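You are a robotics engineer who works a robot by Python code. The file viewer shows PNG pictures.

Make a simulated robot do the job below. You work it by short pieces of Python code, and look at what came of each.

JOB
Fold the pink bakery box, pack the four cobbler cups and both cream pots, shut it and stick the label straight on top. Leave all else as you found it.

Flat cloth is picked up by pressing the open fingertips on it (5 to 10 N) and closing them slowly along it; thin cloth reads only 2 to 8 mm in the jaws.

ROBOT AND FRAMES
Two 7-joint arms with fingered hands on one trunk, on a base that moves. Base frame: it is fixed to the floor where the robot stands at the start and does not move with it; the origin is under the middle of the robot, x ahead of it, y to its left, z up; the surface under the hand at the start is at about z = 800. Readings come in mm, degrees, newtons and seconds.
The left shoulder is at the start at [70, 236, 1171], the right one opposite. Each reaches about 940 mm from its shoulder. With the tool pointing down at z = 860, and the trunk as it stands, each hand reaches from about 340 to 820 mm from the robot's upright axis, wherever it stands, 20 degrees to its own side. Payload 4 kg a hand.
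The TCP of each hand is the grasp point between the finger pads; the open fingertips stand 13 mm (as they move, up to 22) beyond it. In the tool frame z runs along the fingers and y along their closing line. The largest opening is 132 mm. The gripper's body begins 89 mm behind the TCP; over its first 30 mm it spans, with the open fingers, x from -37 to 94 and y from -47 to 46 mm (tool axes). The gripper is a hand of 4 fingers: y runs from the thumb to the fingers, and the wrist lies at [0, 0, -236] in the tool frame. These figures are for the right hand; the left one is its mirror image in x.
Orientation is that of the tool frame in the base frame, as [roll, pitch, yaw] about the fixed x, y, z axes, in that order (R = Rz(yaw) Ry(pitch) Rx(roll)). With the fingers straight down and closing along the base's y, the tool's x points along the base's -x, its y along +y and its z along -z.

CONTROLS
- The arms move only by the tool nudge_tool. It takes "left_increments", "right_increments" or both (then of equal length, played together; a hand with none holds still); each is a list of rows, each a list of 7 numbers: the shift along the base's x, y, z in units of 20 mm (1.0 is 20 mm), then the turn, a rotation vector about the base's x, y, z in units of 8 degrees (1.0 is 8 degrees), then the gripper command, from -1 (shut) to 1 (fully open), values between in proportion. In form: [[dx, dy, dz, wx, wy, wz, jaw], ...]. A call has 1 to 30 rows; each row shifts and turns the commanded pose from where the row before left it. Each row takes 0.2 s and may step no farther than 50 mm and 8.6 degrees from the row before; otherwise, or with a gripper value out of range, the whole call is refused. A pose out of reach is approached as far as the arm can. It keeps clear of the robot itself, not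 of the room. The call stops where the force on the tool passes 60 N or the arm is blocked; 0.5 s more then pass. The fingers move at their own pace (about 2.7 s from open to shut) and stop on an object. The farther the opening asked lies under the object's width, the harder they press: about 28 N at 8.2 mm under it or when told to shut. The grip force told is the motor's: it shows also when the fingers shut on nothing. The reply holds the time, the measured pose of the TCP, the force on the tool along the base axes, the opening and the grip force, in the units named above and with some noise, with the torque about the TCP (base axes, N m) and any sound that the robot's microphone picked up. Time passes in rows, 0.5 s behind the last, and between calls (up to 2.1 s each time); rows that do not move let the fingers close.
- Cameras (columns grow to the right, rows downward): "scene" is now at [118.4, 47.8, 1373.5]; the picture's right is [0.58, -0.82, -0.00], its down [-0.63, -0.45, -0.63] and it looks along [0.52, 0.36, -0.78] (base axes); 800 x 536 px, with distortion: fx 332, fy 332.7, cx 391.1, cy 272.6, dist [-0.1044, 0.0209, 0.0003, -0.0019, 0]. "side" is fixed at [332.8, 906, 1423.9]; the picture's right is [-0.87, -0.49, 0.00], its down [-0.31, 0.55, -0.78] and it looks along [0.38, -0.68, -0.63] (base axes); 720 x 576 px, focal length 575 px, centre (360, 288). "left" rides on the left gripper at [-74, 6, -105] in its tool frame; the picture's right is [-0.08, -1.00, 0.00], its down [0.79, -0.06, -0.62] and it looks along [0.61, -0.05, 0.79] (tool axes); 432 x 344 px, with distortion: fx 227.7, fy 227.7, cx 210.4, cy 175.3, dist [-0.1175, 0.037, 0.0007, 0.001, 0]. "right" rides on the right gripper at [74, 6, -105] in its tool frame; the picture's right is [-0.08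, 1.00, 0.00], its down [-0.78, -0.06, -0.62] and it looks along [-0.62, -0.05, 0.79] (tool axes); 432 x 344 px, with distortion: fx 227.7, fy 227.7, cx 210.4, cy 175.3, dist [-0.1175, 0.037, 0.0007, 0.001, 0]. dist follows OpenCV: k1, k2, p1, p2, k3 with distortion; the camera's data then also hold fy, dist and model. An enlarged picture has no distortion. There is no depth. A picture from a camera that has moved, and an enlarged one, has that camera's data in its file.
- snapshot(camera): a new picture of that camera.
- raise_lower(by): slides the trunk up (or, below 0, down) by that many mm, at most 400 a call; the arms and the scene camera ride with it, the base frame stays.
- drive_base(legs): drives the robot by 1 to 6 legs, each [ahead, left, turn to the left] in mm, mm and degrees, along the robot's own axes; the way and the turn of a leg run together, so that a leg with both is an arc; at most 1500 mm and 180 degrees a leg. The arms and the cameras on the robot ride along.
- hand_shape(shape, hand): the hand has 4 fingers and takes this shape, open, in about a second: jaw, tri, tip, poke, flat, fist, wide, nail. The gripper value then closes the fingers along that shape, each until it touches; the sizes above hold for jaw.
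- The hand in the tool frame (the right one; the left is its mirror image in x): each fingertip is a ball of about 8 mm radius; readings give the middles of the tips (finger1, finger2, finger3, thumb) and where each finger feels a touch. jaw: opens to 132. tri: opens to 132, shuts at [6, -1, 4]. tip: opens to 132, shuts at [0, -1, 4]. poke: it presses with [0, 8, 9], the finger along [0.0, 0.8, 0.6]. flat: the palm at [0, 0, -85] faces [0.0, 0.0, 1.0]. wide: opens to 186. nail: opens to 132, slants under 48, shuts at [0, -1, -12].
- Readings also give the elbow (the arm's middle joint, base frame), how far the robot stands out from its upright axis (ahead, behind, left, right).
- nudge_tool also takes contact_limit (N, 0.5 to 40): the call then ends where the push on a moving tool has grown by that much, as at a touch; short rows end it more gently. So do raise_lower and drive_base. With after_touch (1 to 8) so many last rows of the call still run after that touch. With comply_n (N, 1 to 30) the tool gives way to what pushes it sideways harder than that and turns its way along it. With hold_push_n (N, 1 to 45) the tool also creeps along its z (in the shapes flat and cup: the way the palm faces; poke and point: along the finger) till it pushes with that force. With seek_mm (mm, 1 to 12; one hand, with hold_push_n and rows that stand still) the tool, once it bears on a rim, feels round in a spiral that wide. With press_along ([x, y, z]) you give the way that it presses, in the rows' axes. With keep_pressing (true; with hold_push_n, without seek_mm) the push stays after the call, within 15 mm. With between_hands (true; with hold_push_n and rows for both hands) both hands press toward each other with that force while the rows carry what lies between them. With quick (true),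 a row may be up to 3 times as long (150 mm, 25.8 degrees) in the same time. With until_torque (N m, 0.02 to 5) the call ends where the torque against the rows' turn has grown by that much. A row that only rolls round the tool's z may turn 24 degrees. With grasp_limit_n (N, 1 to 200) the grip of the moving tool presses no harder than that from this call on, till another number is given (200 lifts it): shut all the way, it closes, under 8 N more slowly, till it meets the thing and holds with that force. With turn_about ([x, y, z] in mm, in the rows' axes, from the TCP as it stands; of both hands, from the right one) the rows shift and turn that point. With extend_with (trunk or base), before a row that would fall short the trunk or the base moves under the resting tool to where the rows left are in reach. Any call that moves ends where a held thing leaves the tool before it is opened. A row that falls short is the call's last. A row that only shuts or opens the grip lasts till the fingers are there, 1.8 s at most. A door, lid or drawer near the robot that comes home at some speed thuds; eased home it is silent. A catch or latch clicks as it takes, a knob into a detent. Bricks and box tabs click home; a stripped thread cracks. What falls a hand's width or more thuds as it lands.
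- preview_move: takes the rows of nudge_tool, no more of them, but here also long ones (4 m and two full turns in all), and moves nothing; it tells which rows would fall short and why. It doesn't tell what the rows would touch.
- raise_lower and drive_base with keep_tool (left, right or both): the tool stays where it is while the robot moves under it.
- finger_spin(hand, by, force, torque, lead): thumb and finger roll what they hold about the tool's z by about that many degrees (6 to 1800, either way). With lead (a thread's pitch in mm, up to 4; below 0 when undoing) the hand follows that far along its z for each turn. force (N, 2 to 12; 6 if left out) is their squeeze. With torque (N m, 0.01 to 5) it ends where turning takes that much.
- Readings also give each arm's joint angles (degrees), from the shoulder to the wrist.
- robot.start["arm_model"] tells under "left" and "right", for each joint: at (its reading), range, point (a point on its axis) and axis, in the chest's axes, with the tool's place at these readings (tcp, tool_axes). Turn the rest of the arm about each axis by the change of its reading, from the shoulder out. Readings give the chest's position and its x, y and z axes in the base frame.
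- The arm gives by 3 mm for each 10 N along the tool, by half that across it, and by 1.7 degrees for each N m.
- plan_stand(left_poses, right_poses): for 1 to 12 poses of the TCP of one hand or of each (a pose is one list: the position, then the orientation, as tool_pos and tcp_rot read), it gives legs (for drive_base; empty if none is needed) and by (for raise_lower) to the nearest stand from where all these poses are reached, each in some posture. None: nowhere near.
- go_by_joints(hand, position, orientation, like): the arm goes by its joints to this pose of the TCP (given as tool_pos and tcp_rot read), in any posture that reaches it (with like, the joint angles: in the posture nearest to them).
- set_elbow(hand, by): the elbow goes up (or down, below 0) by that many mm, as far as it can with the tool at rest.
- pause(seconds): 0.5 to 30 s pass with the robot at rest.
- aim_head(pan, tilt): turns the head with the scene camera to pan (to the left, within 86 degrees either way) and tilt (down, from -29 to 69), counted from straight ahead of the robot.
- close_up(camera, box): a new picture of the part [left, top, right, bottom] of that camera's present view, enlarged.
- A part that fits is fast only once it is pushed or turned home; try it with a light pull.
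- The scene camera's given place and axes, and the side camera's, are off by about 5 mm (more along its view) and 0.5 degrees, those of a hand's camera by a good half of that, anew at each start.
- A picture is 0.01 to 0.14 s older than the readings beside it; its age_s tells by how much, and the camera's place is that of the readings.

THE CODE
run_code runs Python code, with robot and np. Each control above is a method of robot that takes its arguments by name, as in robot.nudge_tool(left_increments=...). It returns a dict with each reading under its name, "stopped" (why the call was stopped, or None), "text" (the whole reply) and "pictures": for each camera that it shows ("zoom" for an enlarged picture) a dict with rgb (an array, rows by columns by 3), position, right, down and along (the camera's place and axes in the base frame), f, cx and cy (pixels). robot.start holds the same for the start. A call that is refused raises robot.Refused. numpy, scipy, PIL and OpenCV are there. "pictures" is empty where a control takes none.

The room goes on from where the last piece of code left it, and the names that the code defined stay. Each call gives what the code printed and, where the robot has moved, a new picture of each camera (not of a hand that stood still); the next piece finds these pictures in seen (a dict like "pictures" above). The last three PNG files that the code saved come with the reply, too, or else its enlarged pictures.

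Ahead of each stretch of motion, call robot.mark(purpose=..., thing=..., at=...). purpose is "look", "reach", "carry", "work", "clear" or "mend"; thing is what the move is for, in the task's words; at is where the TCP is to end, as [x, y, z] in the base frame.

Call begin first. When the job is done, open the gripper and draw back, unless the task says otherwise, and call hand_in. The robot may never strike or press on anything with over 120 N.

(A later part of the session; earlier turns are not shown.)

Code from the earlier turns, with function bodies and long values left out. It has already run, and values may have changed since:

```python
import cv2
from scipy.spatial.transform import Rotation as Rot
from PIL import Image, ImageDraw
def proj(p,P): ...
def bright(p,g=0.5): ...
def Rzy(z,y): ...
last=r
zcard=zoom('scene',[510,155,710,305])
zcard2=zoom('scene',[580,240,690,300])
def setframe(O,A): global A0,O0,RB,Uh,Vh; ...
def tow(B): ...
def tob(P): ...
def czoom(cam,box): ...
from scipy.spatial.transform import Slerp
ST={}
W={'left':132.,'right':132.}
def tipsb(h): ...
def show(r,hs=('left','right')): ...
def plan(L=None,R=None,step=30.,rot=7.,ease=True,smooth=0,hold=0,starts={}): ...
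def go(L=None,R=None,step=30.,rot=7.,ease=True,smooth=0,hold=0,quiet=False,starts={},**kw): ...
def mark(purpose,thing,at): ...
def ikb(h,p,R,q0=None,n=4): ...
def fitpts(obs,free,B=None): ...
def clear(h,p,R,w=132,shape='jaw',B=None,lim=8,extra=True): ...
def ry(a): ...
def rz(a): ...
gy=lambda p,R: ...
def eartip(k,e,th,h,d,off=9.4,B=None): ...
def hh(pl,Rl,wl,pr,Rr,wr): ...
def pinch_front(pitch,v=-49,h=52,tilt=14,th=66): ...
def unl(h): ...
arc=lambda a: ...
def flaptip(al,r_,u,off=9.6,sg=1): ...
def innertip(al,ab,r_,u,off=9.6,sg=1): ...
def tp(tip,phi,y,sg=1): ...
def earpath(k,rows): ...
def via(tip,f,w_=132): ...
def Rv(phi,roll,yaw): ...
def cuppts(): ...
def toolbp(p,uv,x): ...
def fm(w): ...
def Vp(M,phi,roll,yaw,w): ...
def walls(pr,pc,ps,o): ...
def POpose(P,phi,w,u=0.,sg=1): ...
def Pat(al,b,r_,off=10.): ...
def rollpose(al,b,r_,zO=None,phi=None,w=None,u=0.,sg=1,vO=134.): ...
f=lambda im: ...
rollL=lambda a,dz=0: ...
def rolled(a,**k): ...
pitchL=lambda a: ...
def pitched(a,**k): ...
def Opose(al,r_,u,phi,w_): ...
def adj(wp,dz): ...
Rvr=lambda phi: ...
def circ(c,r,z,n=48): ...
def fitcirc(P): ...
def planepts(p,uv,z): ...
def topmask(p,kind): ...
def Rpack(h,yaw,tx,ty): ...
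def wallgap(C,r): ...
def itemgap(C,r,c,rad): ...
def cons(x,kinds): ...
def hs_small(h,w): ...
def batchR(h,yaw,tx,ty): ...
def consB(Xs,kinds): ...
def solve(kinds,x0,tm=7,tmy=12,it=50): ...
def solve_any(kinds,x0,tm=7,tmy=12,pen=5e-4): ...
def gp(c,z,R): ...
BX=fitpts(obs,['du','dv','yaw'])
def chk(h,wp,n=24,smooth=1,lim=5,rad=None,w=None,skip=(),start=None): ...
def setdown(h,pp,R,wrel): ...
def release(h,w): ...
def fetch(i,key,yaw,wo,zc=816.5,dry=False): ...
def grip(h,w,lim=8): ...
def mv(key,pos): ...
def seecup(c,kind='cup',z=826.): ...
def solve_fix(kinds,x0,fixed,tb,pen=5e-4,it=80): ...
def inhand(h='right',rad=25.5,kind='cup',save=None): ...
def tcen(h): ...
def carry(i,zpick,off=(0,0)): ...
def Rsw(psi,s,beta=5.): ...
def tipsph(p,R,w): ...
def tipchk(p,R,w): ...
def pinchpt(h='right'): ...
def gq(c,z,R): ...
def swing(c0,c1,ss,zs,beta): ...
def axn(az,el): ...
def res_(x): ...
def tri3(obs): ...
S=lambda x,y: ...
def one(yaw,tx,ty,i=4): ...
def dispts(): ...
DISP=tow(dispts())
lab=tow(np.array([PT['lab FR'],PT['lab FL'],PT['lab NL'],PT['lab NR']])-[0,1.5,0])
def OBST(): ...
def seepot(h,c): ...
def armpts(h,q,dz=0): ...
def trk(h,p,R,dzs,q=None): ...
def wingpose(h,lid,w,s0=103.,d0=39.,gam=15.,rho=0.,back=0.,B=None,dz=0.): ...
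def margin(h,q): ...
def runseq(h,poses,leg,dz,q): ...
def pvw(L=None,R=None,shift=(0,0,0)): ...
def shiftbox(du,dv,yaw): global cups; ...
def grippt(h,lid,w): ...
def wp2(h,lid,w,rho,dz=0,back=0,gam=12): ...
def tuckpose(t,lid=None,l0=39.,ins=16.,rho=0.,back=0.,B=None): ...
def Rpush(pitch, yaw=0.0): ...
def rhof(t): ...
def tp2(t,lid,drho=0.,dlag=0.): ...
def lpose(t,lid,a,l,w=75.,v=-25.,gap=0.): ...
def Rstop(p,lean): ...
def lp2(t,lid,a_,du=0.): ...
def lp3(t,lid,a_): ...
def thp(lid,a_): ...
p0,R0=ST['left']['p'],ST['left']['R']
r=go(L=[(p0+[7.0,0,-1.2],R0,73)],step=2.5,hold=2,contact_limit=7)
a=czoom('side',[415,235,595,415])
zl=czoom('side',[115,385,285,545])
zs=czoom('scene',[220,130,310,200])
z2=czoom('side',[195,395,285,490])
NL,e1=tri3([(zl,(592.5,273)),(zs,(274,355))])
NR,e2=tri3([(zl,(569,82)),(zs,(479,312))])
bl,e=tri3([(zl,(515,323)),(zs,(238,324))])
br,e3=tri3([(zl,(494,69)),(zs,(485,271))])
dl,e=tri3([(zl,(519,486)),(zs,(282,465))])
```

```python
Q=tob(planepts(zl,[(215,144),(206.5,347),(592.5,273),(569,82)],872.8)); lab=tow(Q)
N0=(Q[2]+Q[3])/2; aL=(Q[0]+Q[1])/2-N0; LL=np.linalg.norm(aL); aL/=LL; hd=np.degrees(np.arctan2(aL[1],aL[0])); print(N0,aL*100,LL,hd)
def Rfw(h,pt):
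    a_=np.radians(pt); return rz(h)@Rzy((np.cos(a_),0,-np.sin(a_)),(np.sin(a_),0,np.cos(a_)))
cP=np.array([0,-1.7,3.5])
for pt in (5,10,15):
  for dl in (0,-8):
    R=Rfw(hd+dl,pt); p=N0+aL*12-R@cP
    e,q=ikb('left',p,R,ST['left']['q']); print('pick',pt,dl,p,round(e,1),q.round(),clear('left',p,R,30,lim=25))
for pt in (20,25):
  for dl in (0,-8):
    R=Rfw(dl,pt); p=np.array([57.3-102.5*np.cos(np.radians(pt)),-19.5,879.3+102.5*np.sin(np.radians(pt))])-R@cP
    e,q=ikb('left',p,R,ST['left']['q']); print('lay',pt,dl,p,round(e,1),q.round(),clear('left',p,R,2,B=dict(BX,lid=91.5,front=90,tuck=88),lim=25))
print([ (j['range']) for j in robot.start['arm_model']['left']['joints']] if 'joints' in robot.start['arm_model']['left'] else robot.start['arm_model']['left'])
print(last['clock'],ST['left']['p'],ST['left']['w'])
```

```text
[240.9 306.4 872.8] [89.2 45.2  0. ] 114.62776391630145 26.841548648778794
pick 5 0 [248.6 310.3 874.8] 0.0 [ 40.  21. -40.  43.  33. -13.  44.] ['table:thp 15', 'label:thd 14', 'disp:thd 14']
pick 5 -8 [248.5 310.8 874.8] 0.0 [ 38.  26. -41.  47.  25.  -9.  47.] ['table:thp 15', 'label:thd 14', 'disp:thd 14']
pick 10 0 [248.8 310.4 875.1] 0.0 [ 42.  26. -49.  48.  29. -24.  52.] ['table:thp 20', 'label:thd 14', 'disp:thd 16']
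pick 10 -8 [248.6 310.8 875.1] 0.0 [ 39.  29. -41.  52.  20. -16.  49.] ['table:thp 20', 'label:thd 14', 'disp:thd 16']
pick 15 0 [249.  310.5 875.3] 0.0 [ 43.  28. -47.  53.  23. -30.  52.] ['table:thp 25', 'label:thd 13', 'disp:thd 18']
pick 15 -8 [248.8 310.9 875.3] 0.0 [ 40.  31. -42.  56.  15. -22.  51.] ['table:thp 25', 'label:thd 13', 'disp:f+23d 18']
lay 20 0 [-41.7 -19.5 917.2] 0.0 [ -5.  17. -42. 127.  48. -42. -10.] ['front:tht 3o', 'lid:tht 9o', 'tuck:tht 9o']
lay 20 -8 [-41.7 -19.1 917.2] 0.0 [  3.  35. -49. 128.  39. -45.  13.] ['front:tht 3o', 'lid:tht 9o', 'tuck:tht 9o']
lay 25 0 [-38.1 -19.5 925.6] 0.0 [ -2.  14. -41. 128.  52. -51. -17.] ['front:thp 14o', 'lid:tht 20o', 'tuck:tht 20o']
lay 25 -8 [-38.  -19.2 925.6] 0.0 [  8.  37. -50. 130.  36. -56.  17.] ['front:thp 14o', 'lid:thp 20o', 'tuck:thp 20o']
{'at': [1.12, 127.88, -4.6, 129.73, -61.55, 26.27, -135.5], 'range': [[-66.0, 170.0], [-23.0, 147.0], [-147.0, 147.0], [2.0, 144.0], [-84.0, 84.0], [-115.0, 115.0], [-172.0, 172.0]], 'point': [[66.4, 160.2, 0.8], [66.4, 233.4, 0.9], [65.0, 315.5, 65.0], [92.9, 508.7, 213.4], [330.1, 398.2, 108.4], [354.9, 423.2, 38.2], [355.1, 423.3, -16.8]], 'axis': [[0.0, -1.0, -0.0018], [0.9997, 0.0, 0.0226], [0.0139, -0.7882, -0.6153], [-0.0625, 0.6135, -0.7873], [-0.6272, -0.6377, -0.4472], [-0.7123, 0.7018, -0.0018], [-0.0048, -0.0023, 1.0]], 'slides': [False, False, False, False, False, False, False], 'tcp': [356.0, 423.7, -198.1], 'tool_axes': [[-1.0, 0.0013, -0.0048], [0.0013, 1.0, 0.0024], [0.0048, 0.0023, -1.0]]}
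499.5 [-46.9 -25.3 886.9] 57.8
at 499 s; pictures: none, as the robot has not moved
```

```python
Bs=dict(BX,lid=91,front=90,tuck=88,du=2.)
def Rfl(h,pt): return rz(h)@Rpush(pt)
def track(h,poses,q=None,n=8):
    q=ST[h]['q'] if q is None else q; p0,R0=ST[h]['p'],ST[h]['R']
    for p,R in poses:
        S=Slerp([0,1],Rot.from_matrix(np.array([R0,R]))); em=0
        for s in np.linspace(0,1,n+1)[1:]:
            e,q=ikb(h,p0*(1-s)+np.array(p)*s,S(s).as_matrix(),q,1); em=max(em,e)
        print('  ',np.round(p),round(em,1),q.round()); p0,R0=np.array(p,float),R
Rk=Rfl(hd,8); pk=N0+aL*12-Rk@cP; pre=pk-aL*45
print(clear('left',pk,Rk,30,lim=25,B=Bs))
for pt in (16,18,20,22):
    Rl=Rfl(0,pt); pl=np.array([57.3-102.5*np.cos(np.radians(pt)),-19.5,879.3+102.5*np.sin(np.radians(pt))])-Rl@cP
    print(pt,pl,clear('left',pl,Rl,1,B=dict(Bs,du=0),lim=15),clear('left',pl,Rl,10,B=dict(Bs,du=0),lim=15))
seq=[((-50,-15,935),Rpush(80)),((40,170,960),Rfl(15,40)),(pre,Rk),(pk,Rk),(pk-aL*60+[0,0,40],Rk),(pl+[0,0,40],Rl),(pl,Rl)]
track('left',seq)
r=pvw(L=seq)
```

```text
['table:f-23p 18', 'label:thd 14', 'disp:f-23d 16']
16 [-45.1 -19.5 906.9] ['front:f+23t -3o', 'lid:f+23t 0o', 'tuck:f+23t 0o'] ['front:f+23t -6o', 'lid:f+23t -2o', 'tuck:f+23t -2o']
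18 [-44.  -19.5 910.4] ['front:f+23t 1o', 'lid:f+23t 5o', 'tuck:f+23t 5o'] ['front:f+23t -2o', 'lid:f+23t 2o', 'tuck:f+23t 2o']
20 [-42.9 -19.5 914. ] ['front:f+23t 5o', 'lid:f+23t 9o', 'tuck:f+23t 9o'] ['front:f+23t 3o', 'lid:f+23t 7o', 'tuck:f+23t 7o']
22 [-41.6 -19.5 917.4] ['front:f+23t 9o', 'lid:f+23t 13o', 'tuck:f+23t 13o'] ['front:f+23t 7o', 'lid:f+23t 11o', 'tuck:f+23t 11o']
   [-50 -15 935] 0.0 [ 113.   26. -119.  108.  -64.    4.  -13.]
   [ 40 170 960] 0.0 [ 81.  59. -89. 116. -60. -52. -34.]
   [208. 290. 872.] 0.0 [  50.   38.  -84.   61.   37.  -42. -106.]
   [248. 310. 872.] 0.0 [  53.   31.  -82.   46.   30.  -34. -101.]
   [195. 283. 912.] 0.0 [  53.   43.  -85.   72.   37.  -48. -109.]
   [-42. -20. 957.] 9.6 [  44.   40.  -95.  130.   84.  -63. -172.]
   [-42. -20. 917.] 8.7 [  38.   37.  -93.  125.   84.  -58. -172.]
left hand would fall short: row 6 (row 6: joint 5, 7 at its end (1 is at the shoulder); short by 37.0 mm and 2.0 degrees; another posture of the arm reaches the last pose; with extend_with the robot looks for a place from which the rows are in reach)
at 499 s; pictures: scene, side
```

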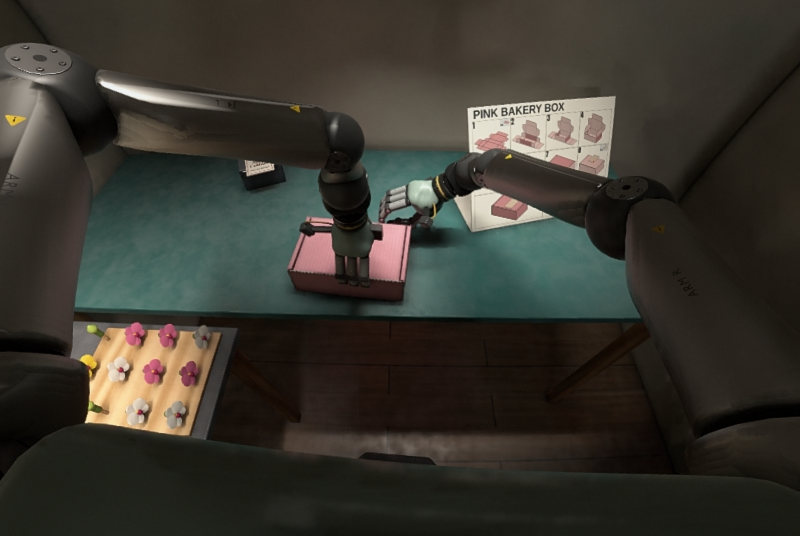

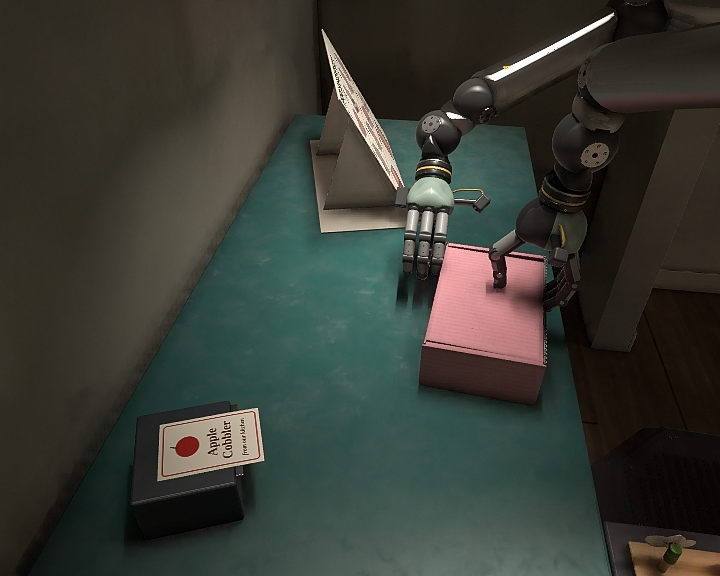

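```python
Rk=Rfw(hd,8); pk=N0+aL*12-Rk@cP; pre=pk-aL*45
pt=22; Rl=Rfw(0,pt); pl=np.array([57.3-102.5*np.cos(np.radians(pt)),-19.5,879.3+102.5*np.sin(np.radians(pt))])-Rl@cP
for sgn in (1,-1):
    mid=[Rfl(0,80),Rfl(10,55)@rz(sgn*60),Rfl(20,28)@rz(sgn*130)]
    seq=[((-50,-15,935),mid[0]),((10,100,985),mid[1]),((110,215,955),mid[2]),(pre,Rk),(pk,Rk),(pk-aL*60+[0,0,40],Rk),(pl+[0,0,40],Rl),(pl,Rl)]
    print(sgn,(mid[2][:,1]*100).round()); track('left',seq)
    out={}; r=pvw(L=seq)
```

```text
1 [ 2. 82. 57.]
   [-50 -15 935] 0.0 [ 113.   26. -119.  108.  -64.    4.  -13.]
   [ 10 100 985] 0.0 [ 112.   45. -115.  117.  -67.  -25.  -74.]
   [110 215 955] 0.0 [ 105.   50. -131.  105.  -28.  -55. -166.]
   [209. 290. 875.] 45.5 [  86.   16. -147.   60.  -39.  -61. -172.]
   [249. 310. 875.] 62.9 [  83.   14. -147.   47.  -36.  -53. -172.]
   [195. 283. 915.] 59.3 [  93.   20. -147.   70.  -42.  -64. -172.]
   [-40. -20. 961.] 30.9 [  83.   34. -107.  130.  -84.  -86. -172.]
   [-40. -20. 921.] 8.8 [  77.   31. -107.  125.  -84.  -91. -172.]
left hand would fall short: row 4, 5, 6, 7, 8 (row 4: joint 3, 7 at its end (1 is at the shoulder); short by 80.0 mm and 28.0 degrees; another posture of the arm reaches the last pose; with extend_with the robot looks for a place from which the rows are in reach)
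-1 [ 55. -62.  57.]
   [-50 -15 935] 0.0 [ 113.   26. -119.  108.  -64.    4.  -13.]
   [ 10 100 985] 0.0 [ 112.   45. -115.  117.  -67.  -25.   46.]
   [110 215 955] 0.0 [ 42.  55. -54. 106. -14. -63.  39.]
   [209. 290. 875.] 0.0 [ 32.  26. -40.  62.  35. -24.  40.]
   [249. 310. 875.] 0.0 [ 42.  25. -49.  46.  31. -22.  52.]
   [195. 283. 915.] 0.0 [ 30.  29. -38.  73.  36. -31.  36.]
   [-40. -20. 961.] 0.0 [ -3.  10. -39. 132.  54. -50. -24.]
   [-40. -20. 921.] 0.0 [ -4.  16. -41. 128.  50. -46. -12.]
every row is in reach
at 499 s; pictures: scene, side
```

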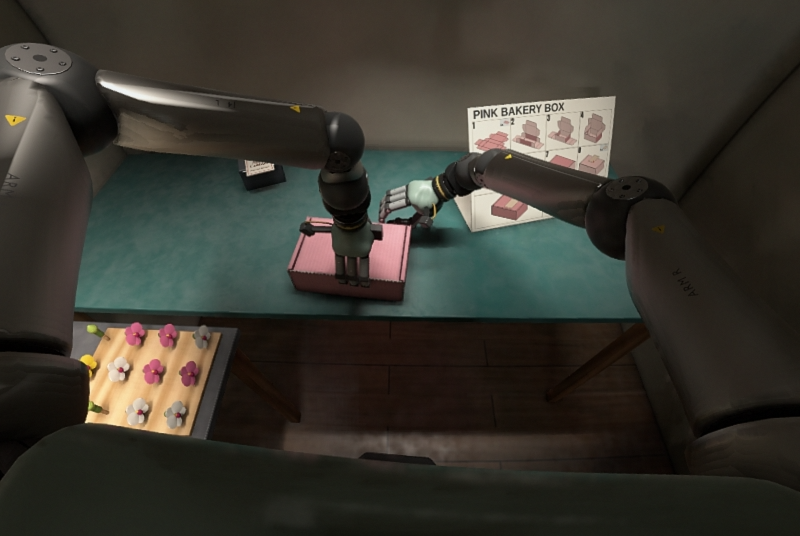

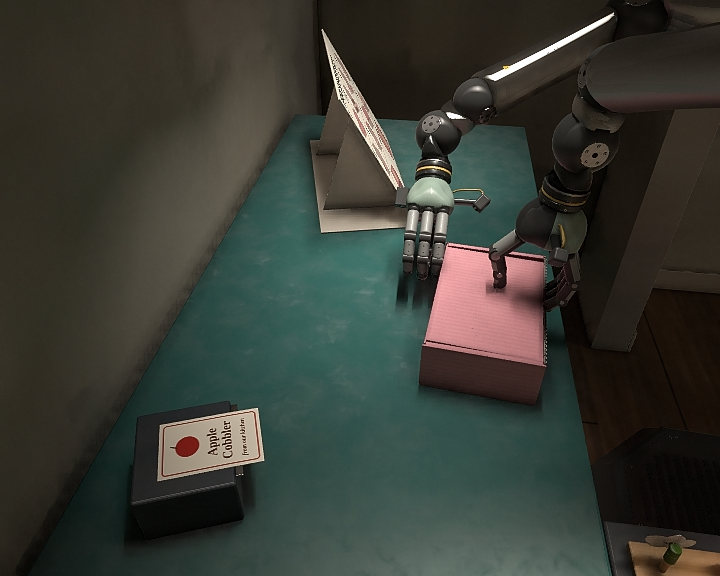

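```python
p0,R0=ST['left']['p'],ST['left']['R']
mark('clear','lid of the box',(-45,0,940))
W['left']=76.
r=go(L=[(p0+[-4,0,3],R0,76)],quiet=True)
r=go(L=[(p0+[-6,0,24],R0,76),((-45,0,942),Rfl(2,77)@rz(-6),70)],step=20,smooth=1); show(r,['right'])
a=czoom('side',[415,235,595,415]); b=czoom('scene',[275,205,425,315]); Image.fromarray(bright(a,.7)).save('a.png'); Image.fromarray(bright(b,.7)).save('b.png')
```

```text
left: p[-46.7   0.5 940.3] z[ 22.   1. -97.] y[-97. -14. -22.] F[ 0.5 -0.2 -0.4] T[-9. 44. 10.] w69.7 gf0.0 q[ 111.   30. -115.  111.  -68.   -1.   -6.]
    tips [[-90.8, 17.8, 925.7], [-87.3, -5.3, 925.1], [-84.0, -27.4, 926.1], [-3.5, 6.1, 947.1]]
  t 502.3 stopped: None ['right_touch: [[29.8, 15.8, 2.4], -, -, -]', "left joints allow a turn about the tool's z of: [170.0, -180.0]"]
right: p[112.  -63.2 862.8] z[ -5.  76. -64.] y[-4. 64. 77.] F[ 1.5 -0.1  0.4] T[ 8. 29.  0.] w9.9 gf0.1 q[  83.    7. -121.   42.  -14.   49.   69.]
    tips [[88.4, -52.8, 868.6], [111.4, -50.7, 870.0], [134.2, -48.7, 869.9], [112.6, -69.8, 848.7]]
  t 502.3 stopped: None ['right_touch: [[29.8, 15.8, 2.4], -, -, -]', "left joints allow a turn about the tool's z of: [170.0, -180.0]"]
at 502 s; pictures: scene, left, side, a.png, b.png
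```

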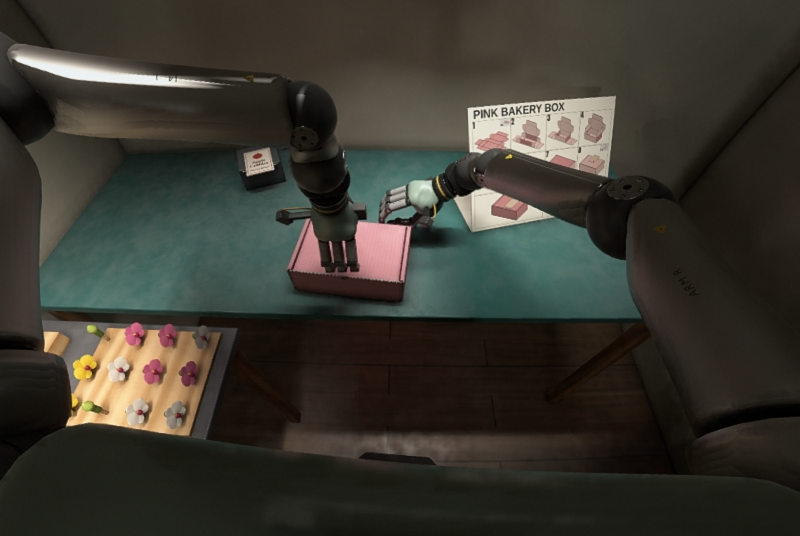

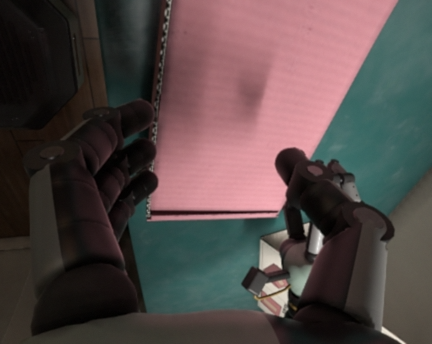

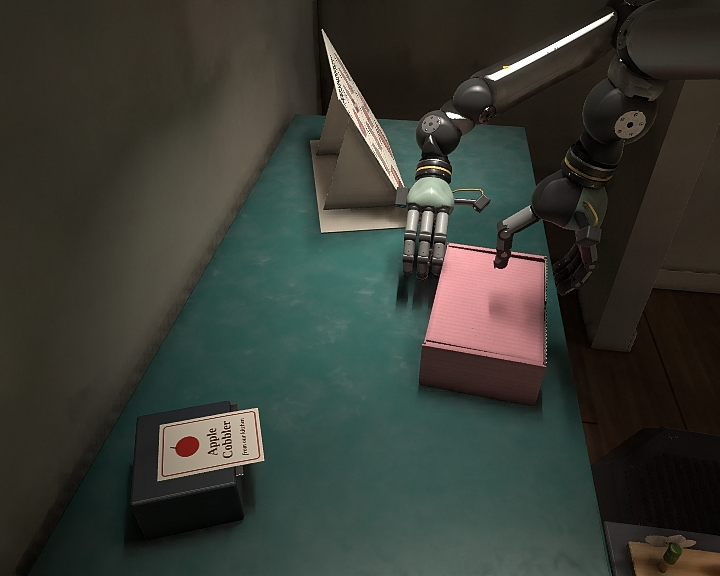

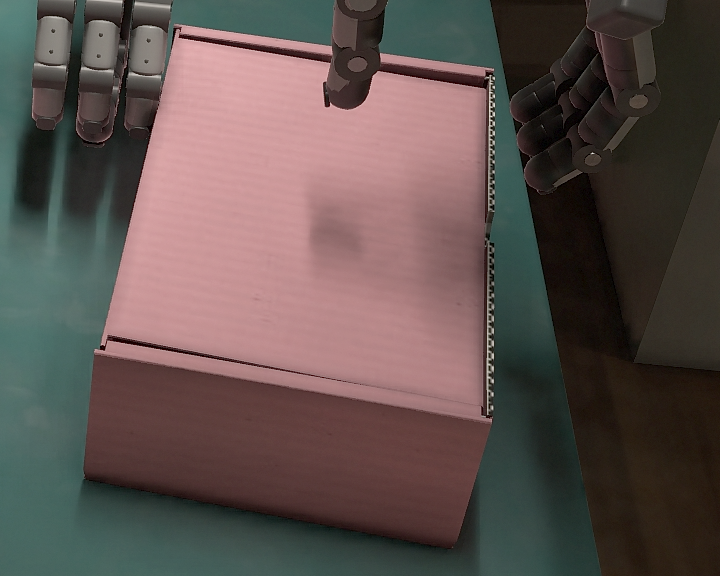

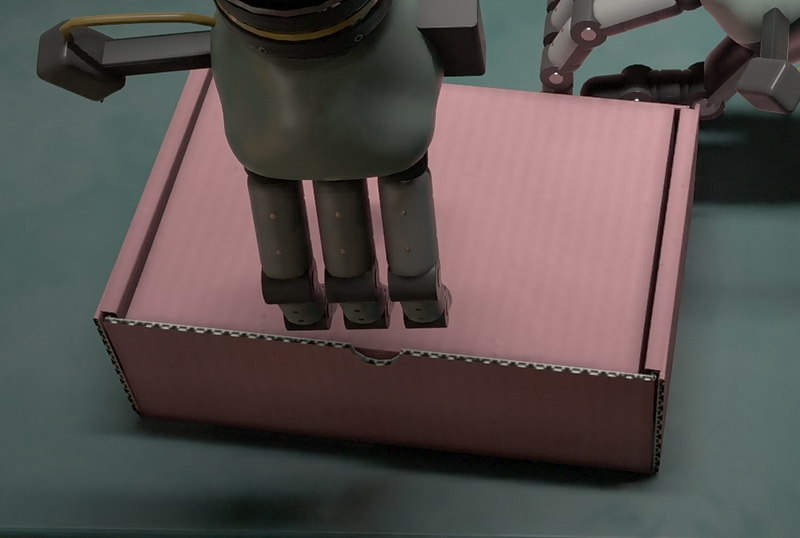

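```python
obs=[(a,(83,479),'oL',(80.3,123,-1.35)),(a,(454,547),'oL',(-80.3,123,-1.35)),(a,(94,351),'oL',(80.3,201.3,-1.35)),(a,(493,418),'oL',(-80.3,201.3,-1.35)),(a,(175,25),'back',(157,-119.5,-1.35)),
(a,(485,88),'lid',(311,-111.6,-1.35)),(a,(494,414),'front',(-157,119.5,-1.35)),
(b,(138,418),'oL',(-80.3,123,-1.35)),(b,(657,474),'oR',(-80.3,-123,-1.35)),(b,(94,320),'oL',(-80.3,201.3,-1.35)),(b,(666,380),'oR',(-80.3,-201.3,-1.35)),(b,(700,107),'oR',(80.3,-201.3,-1.35))]
B1=fitpts(obs,['du','dv','yaw','lid','front'],B=dict(BX,tuck=87))
BX.update(lid=B1['lid'],front=B1['front'],tuck=87,du=0,dv=0,yaw=0); shiftbox(B1['du'],B1['dv'],B1['yaw'])
Q=tob(lab); N0=(Q[2]+Q[3])/2; aL=(Q[0]+Q[1])/2-N0; aL/=np.linalg.norm(aL); hd=np.degrees(np.arctan2(aL[1],aL[0])); print(N0,hd)
Rk=Rfw(hd,8); pk=N0+aL*12-Rk@cP; pre=pk-aL*42
def Rprs(g=20,be=10): return ry(-be)@Rstop(90-g,0)
Rq=Rprs(); tipR=np.array([23,68,4.]); pq=np.array([52,-19.5,890.5])-Rq@tipR; print(pq,(Rq*100).round())
print(clear('right',pq,Rq,120,lim=20),ikb('right',pq,Rq,ST['right']['q'],1))
pR0,RR0=ST['right']['p'],ST['right']['R']; Sr=Slerp([0,1],Rot.from_matrix(np.array([RR0,Rq])))
wpR=[(pR0+[9,0,6],RR0,10,6),(pR0+[6,-8,62],Sr(.4).as_matrix(),50),(pq+[0,0,50],Rq,120)]
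wpL=[((10,100,985),Rfl(10,55)@rz(-60),56),((115,220,950),Rfl(20,28)@rz(-130),44),(pre-aL*12+[0,0,10],Rfw(hd,10),36),(pre,Rk,34,12)]
print('R');chk('right',wpR,n=24,lim=8); print('L'); chk('left',wpL,n=28,lim=20)
out,fin=plan(L=wpL,R=wpR,smooth=1,rot=8,step=35); print(len(out['left_increments'])); print(robot.preview_move(**{k:v[:30] for k,v in out.items()})['text'].split('\n')[0])
```

```text
{'du': 1.1, 'dv': -0.1, 'yaw': -0.4, 'lid': 91.9, 'front': 89.4} res [1.4 0.3 0.9 1.2 1.9 1.6 0.4 0.8 1.2 0.3 1.  0.5]
[237.4 308.4 872.8] 27.28724042784547
[ 78.  -84.8 875.3] [[-98.  -6.  16.]
 [  0.  94.  34.]
 [-17.  34. -93.]]
['back:f+0d 6i', 'lid:f+23d 2o', 'eBR:thd 19o', 'oR:thd 15o', 'sR:tht 20i'] (np.float64(0.002524776715875959), array([  90. ,    8.9, -104.6,   65.1,  -54.4,    7.4,   60.5]))
R
(0, [111.0, -62.0, 863.0], ['back:f+23d -1o', 'lid:f+23d -1o'])
(1, [113.0, -62.0, 864.0], ['back:f+23d 1o', 'lid:f+23d 1o'])
(2, [116.0, -62.0, 866.0], ['back:f+23d 3o', 'lid:f+23d 3i'])
(3, [118.0, -62.0, 868.0], ['back:f+23d 6o', 'lid:f+23d 6o'])
(4, [120.0, -63.0, 872.0], ['back:f+23d 7o', 'lid:f+23d 7i'])
L
(28, [208.0, 293.0, 875.0], ['table:thp 17', 'label:f+23d 28'])
28
every row is in reach
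at 502 s; pictures: scene, side
```

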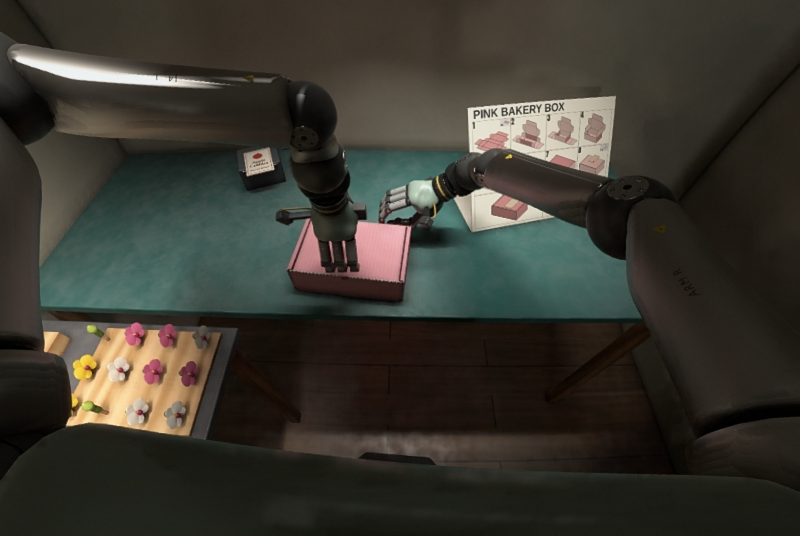

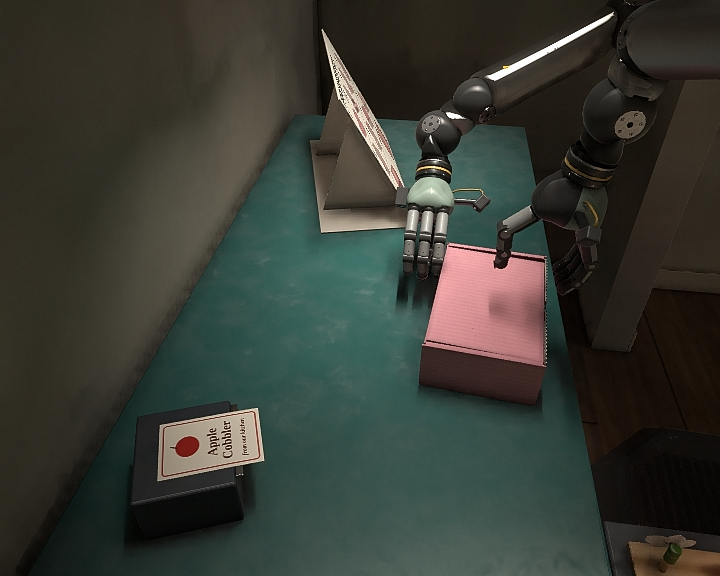

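```python
mark('reach','label on the dispenser',pre)
r=go(L=wpL,R=wpR,smooth=1,rot=8,step=35)
lz=czoom('left',[60,40,372,290]); zl2=czoom('side',[160,370,350,530]); zs2=czoom('scene',[220,130,310,200])
def ovl(p,Qb,pts=None,g=.6):
    im=np.ascontiguousarray(bright(p,g)); uv=proj(p,tow(Qb)); cv2.polylines(im,[(uv*8).astype(np.int32)],True,(0,255,0),1,cv2.LINE_AA,3)
    if pts is not None:
        for q in proj(p,tow(pts)): cv2.circle(im,(int(q[0]),int(q[1])),3,(255,255,0),-1)
    return im
Image.fromarray(ovl(lz,Q,tipsb('left'))).save('a.png'); Image.fromarray(ovl(zl2,Q,tipsb('left'))).save('b.png'); Image.fromarray(ovl(zs2,Q,tipsb('left'))).save('c.png')
```

```text
left: p[209.5 292.8 874.9] z[ 88.  45. -14.] y[12.  7. 99.] F[-0.4  0.1  0. ] T[  7. -12.  20.] w34.1 gf0.1 q[  69.   39. -115.   64.   28.  -53.  102.]
    tips [[227.8, 276.7, 898.9], [216.9, 296.9, 898.9], [207.0, 317.4, 899.2], [209.9, 292.6, 847.5]]
right: p[ 79.6 -82.9 923.2] z[ 16.  34. -93.] y[-6. 94. 34.] F[ 0.4  0.1 -0.2] T[  4. -22.   0.] w104.9 gf0.0 q[ 108.    6. -128.   74.  -36.   21.   80.]
    tips [[54.4, -20.7, 935.2], [76.9, -20.9, 939.1], [99.8, -20.1, 943.4], [83.5, -142.2, 898.1]]
  t 508.4 stopped: None ["left joints allow a turn about the tool's z of: [320.0, -200.0]", "right joints allow a turn about the tool's z of: [130.0, -260.0]"]
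at 509 s; pictures: scene, right, left, side, a.png, b.png, c.png
```

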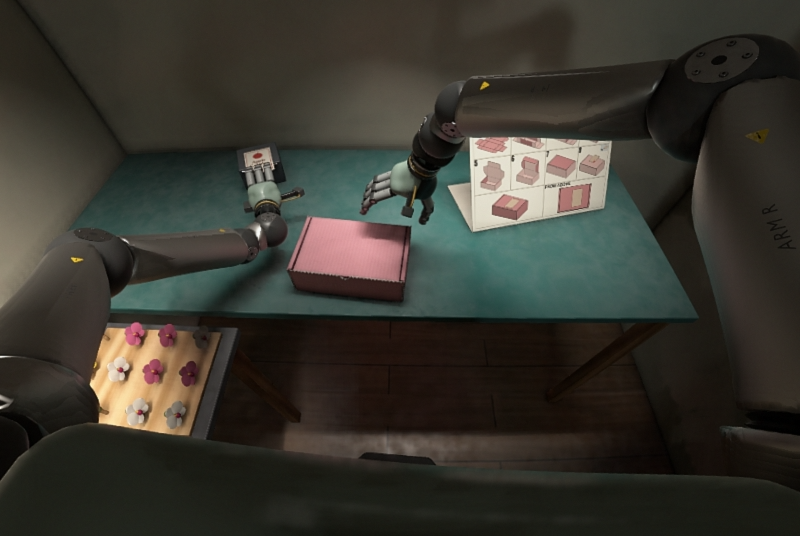

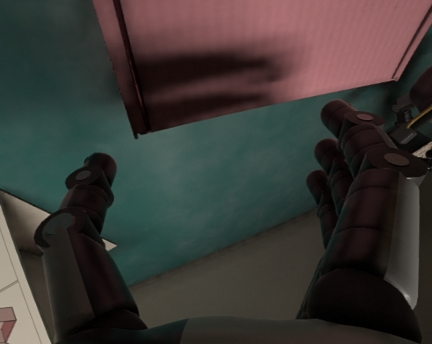

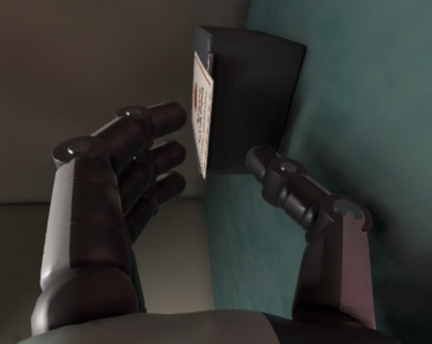

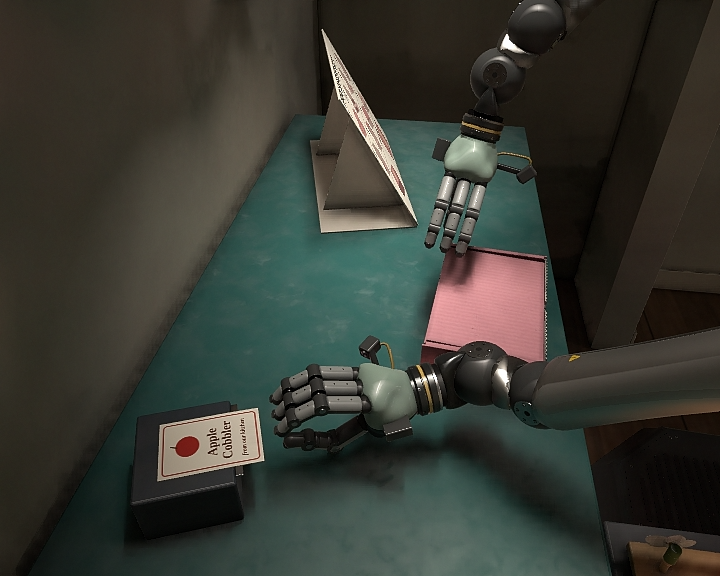

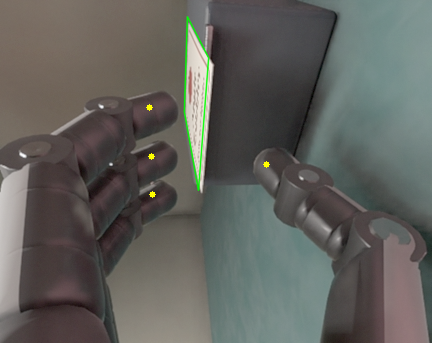

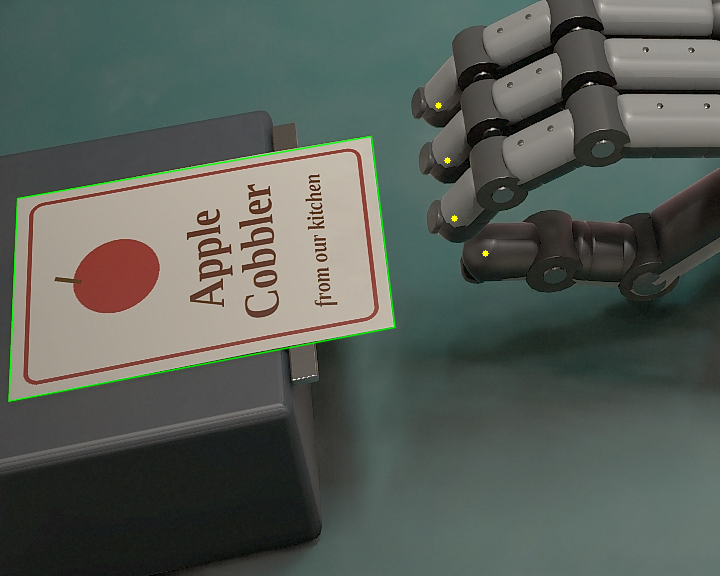

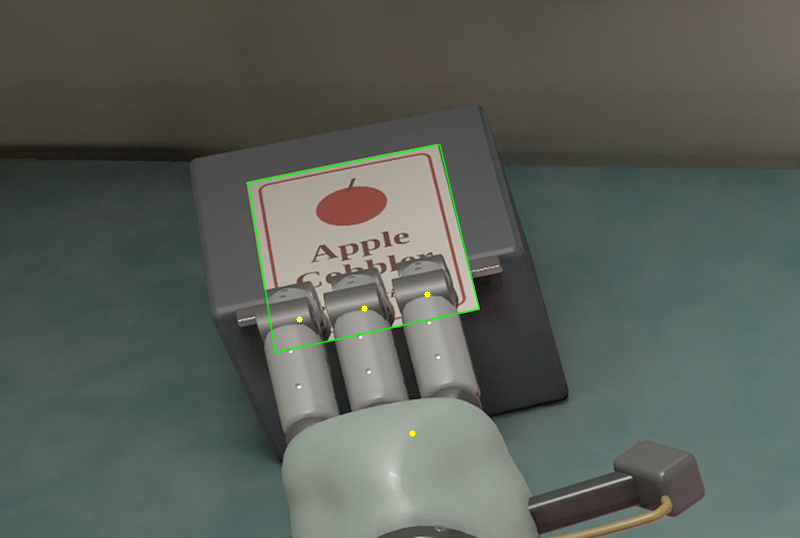

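```python
Rk=Rfw(hd,4.5); cP=np.array([0,-1.3,3.5]); pk=N0+aL*13-Rk@cP
print(clear('left',pk,Rk,22,lim=25))
mark('reach','label on the dispenser',pk)
r=go(L=[(pk,Rk,20)],step=12)
```

```text
['table:thp 16', 'label:thd 11', 'disp:thd 13']
left: p[244.5 311.6 875.7] z[88. 46. -8.] y[  7.   4. 100.] F[0.4 0.2 0.5] T[0. 0. 0.] w20.7 gf0.1 q[  67.   32. -116.   48.   27.  -47.  107.]
    tips [[260.3, 294.3, 892.7], [249.9, 314.5, 893.1], [240.6, 335.1, 892.6], [245.7, 312.0, 855.6]]
  t 510.9 stopped: None ["left joints allow a turn about the tool's z of: [320.0, -290.0]"]
at 511 s; pictures: scene, right, left, side
```

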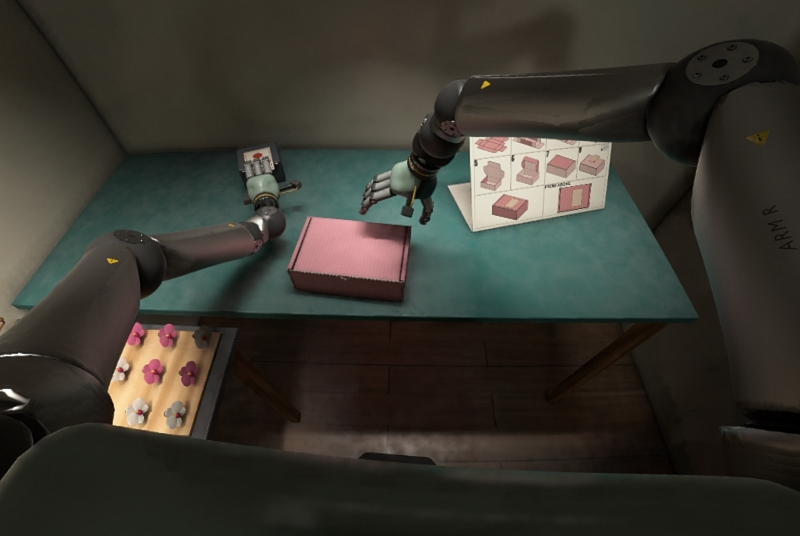

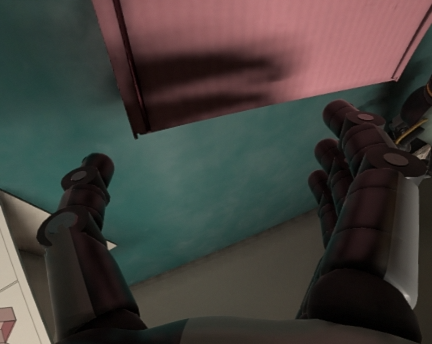

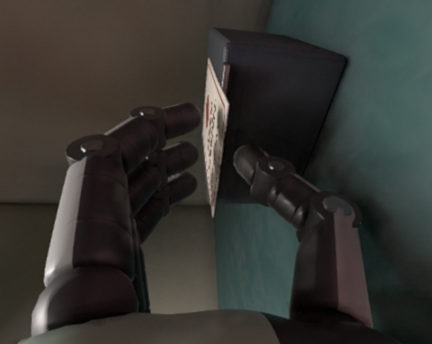

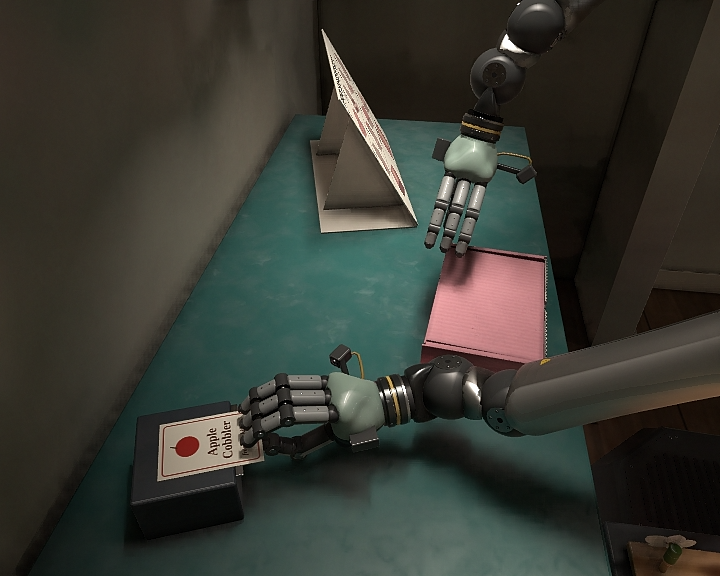

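```python
d=RB@(aL*2.0+[0,0,-1.3])/20; W['left']=0.
r=robot.nudge_tool(left_increments=[[*map(float,d),0,0,0,-1.0],[0,0,0,0,0,0,-1.0]],grasp_limit_n=14); show(r,['left'])
lz=czoom('left',[110,20,330,240]); zl2=czoom('side',[130,370,320,530])
Image.fromarray(ovl(lz,Q,tipsb('left'))).save('a.png'); Image.fromarray(ovl(zl2,Q,tipsb('left'))).save('b.png')
```

```text
left: p[246.7 311.2 874.1] z[89. 46. -8.] y[  7.   4. 100.] F[0.7 0.3 0.4] T[ 10.  -3. -30.] w5.5 gf0.0 q[  66.   31. -116.   47.   26.  -46.  107.]
    tips [[262.5, 293.7, 884.5], [251.4, 313.8, 885.2], [241.6, 333.8, 882.3], [248.6, 312.2, 862.1]]
  t 511.8 stopped: None ['left_touch: [-, -, [22.9, 1.4, 6.5], -]', "left joints allow a turn about the tool's z of: [320.0, -290.0]"]
at 512 s; pictures: scene, left, side, a.png, b.png
```

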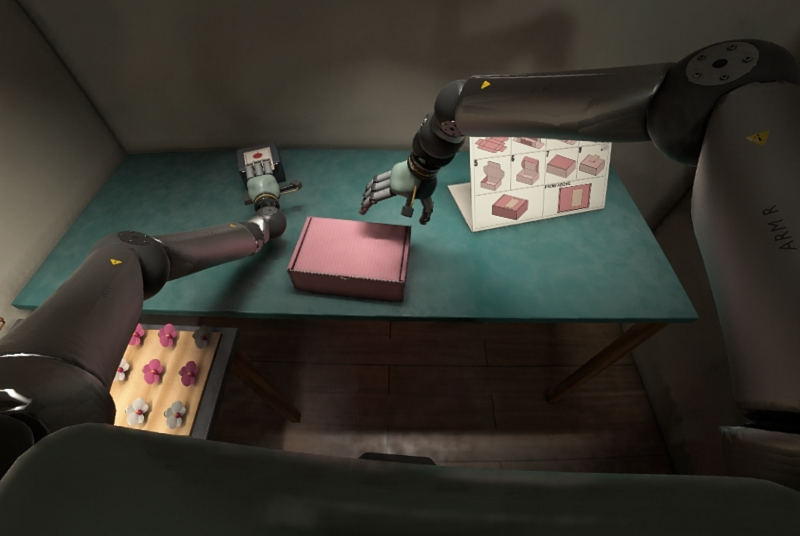

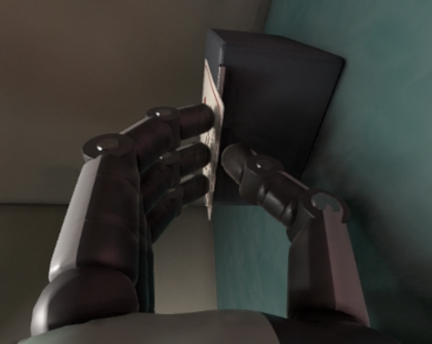

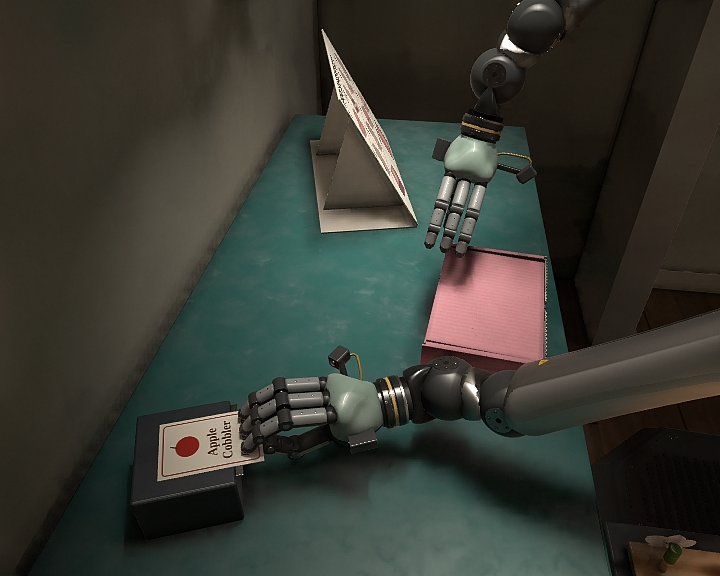

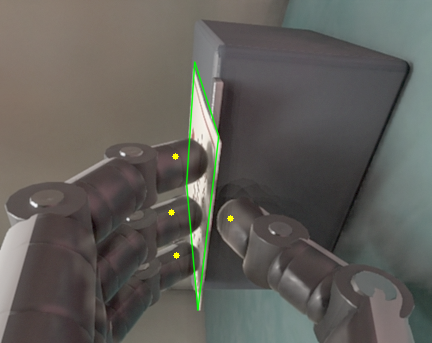

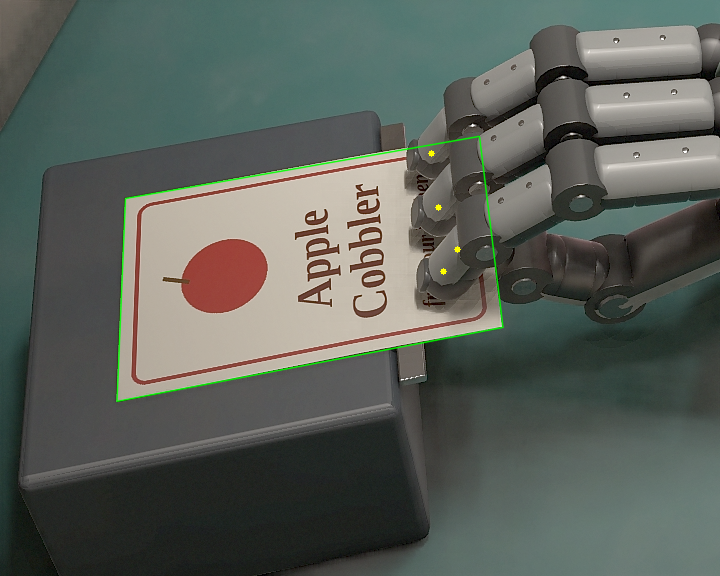

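```python
r=robot.snapshot(camera='left'); print(r['text'])
if 'left_tool_pos' not in r: r=robot.pause(seconds=0.5)
show(r,['left'])
lz=czoom('left',[110,20,330,240]); zl2=czoom('side',[130,370,320,530])
Image.fromarray(ovl(lz,Q,tipsb('left'))).save('a.png'); Image.fromarray(ovl(zl2,Q,tipsb('left'))).save('b.png')
```

```text
taken
left: p[246.6 311.3 874.4] z[89. 46. -8.] y[  7.   4. 100.] F[0.1 0.3 1.4] T[  0.   0. -30.] w0.0 gf13.0 q[  66.   31. -116.   47.   26.  -46.  107.]
    tips [[262.2, 293.4, 882.5], [251.3, 313.8, 882.9], [240.8, 334.2, 883.5], [248.8, 312.5, 866.6]]
  t 512.3 stopped: None ['left_mean force: [-0.63, -0.34, 1.45]', 'left_touch: [[-23.0, 1.1, 6.2], [-0.3, 1.8, 5.3], [22.8, 2.1, 6.0], [0.4, 0.5, 1.9]]', 'right_mean force: [0.02, 0.23, -0.14]']
at 512 s; pictures: scene, left, side, a.png, b.png
```

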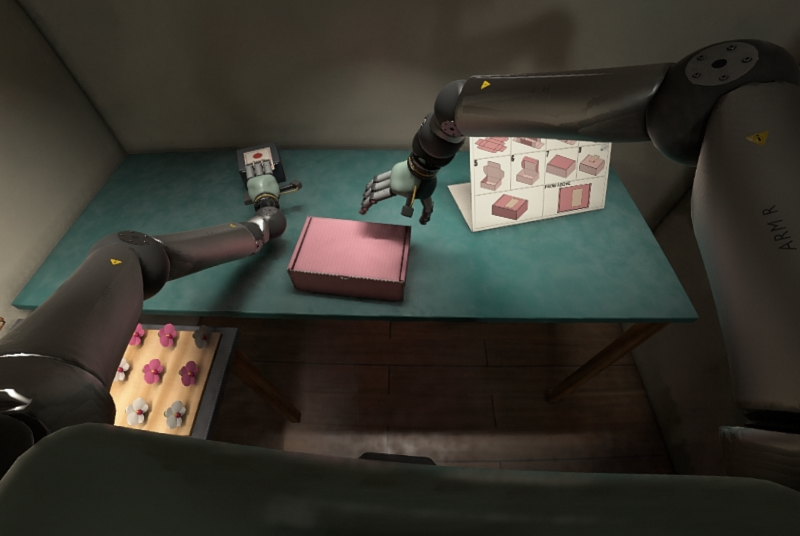

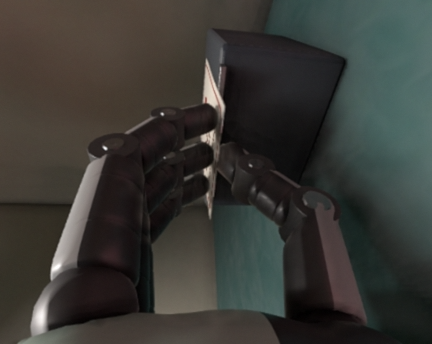

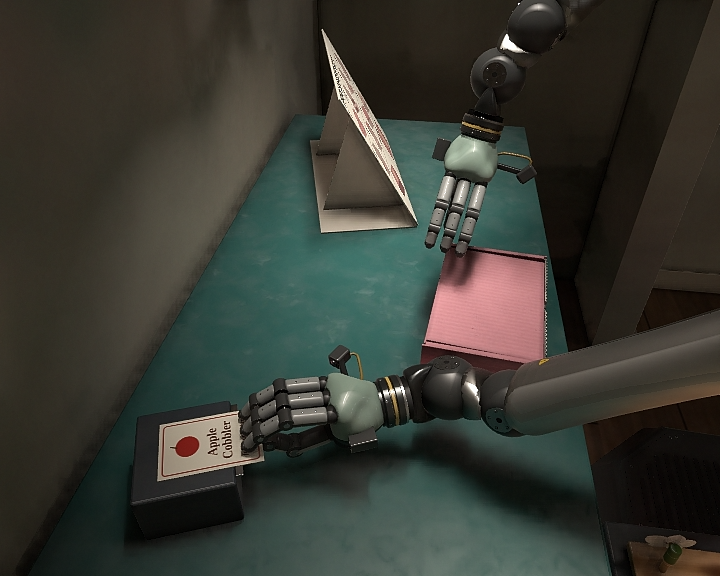

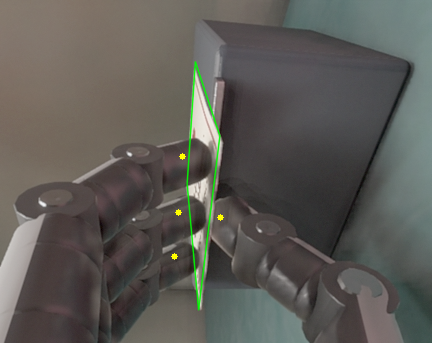

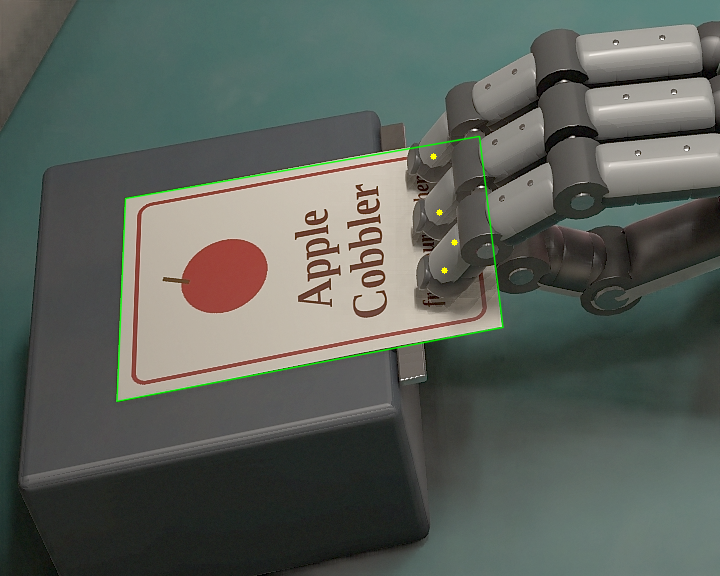

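```python
p0,R0=ST['left']['p'],ST['left']['R']; Qtool0=(Q-p0)@R0; print(Qtool0)
tgt=p0-aL*30+[0,0,22]
mark('work','label, peeling it off the dispenser',tgt)
r=go(L=[(tgt,R0,0)],step=7,contact_limit=7)
lz=czoom('left',[110,20,330,240]); zl2=czoom('side',[130,370,320,530])
def Qnow(Qt=None): return ST['left']['p']+(Qtool0 if Qt is None else Qt)@ST['left']['R'].T
Image.fromarray(ovl(lz,Qnow(),tipsb('left'))).save('a.png'); Image.fromarray(ovl(zl2,Qnow(),tipsb('left'))).save('b.png')
```

```text
[[-36.5   6.6 105.2]
 [ 39.7   6.7 104.7]
 [ 39.8  -2.3  -9.5]
 [-36.4  -2.4  -9.1]]
left: p[245.1 311.9 877.8] z[89. 46. -8.] y[  7.   4. 100.] F[-2.  -0.5  4.8] T[ 23. -68. -10.] w0.0 gf14.1 q[  66.   32. -115.   48.   27.  -47.  107.]
    tips [[260.5, 294.1, 883.3], [249.6, 314.7, 884.2], [238.2, 335.0, 883.8], [247.1, 312.4, 871.9]]
  t 513.4 stopped: stopped in row 3 (left hand): the force on the tool changed by as much as was asked; the commanded pose now lies on the row's line, as far along as the tool got ['left_touch: [[-22.0, -0.8, 4.6], [-0.5, 2.4, 5.3], [22.2, 0.9, 4.8], [1.3, 0.8, 1.1]]', "left joints allow a turn about the tool's z of: [320.0, -290.0]", "stopped in row 3 (left hand): the force on the tool changed by as much as was asked; the commanded pose now lies on the row's line, as far along as the tool got"]
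at 513 s; pictures: scene, left, side, a.png, b.png
```

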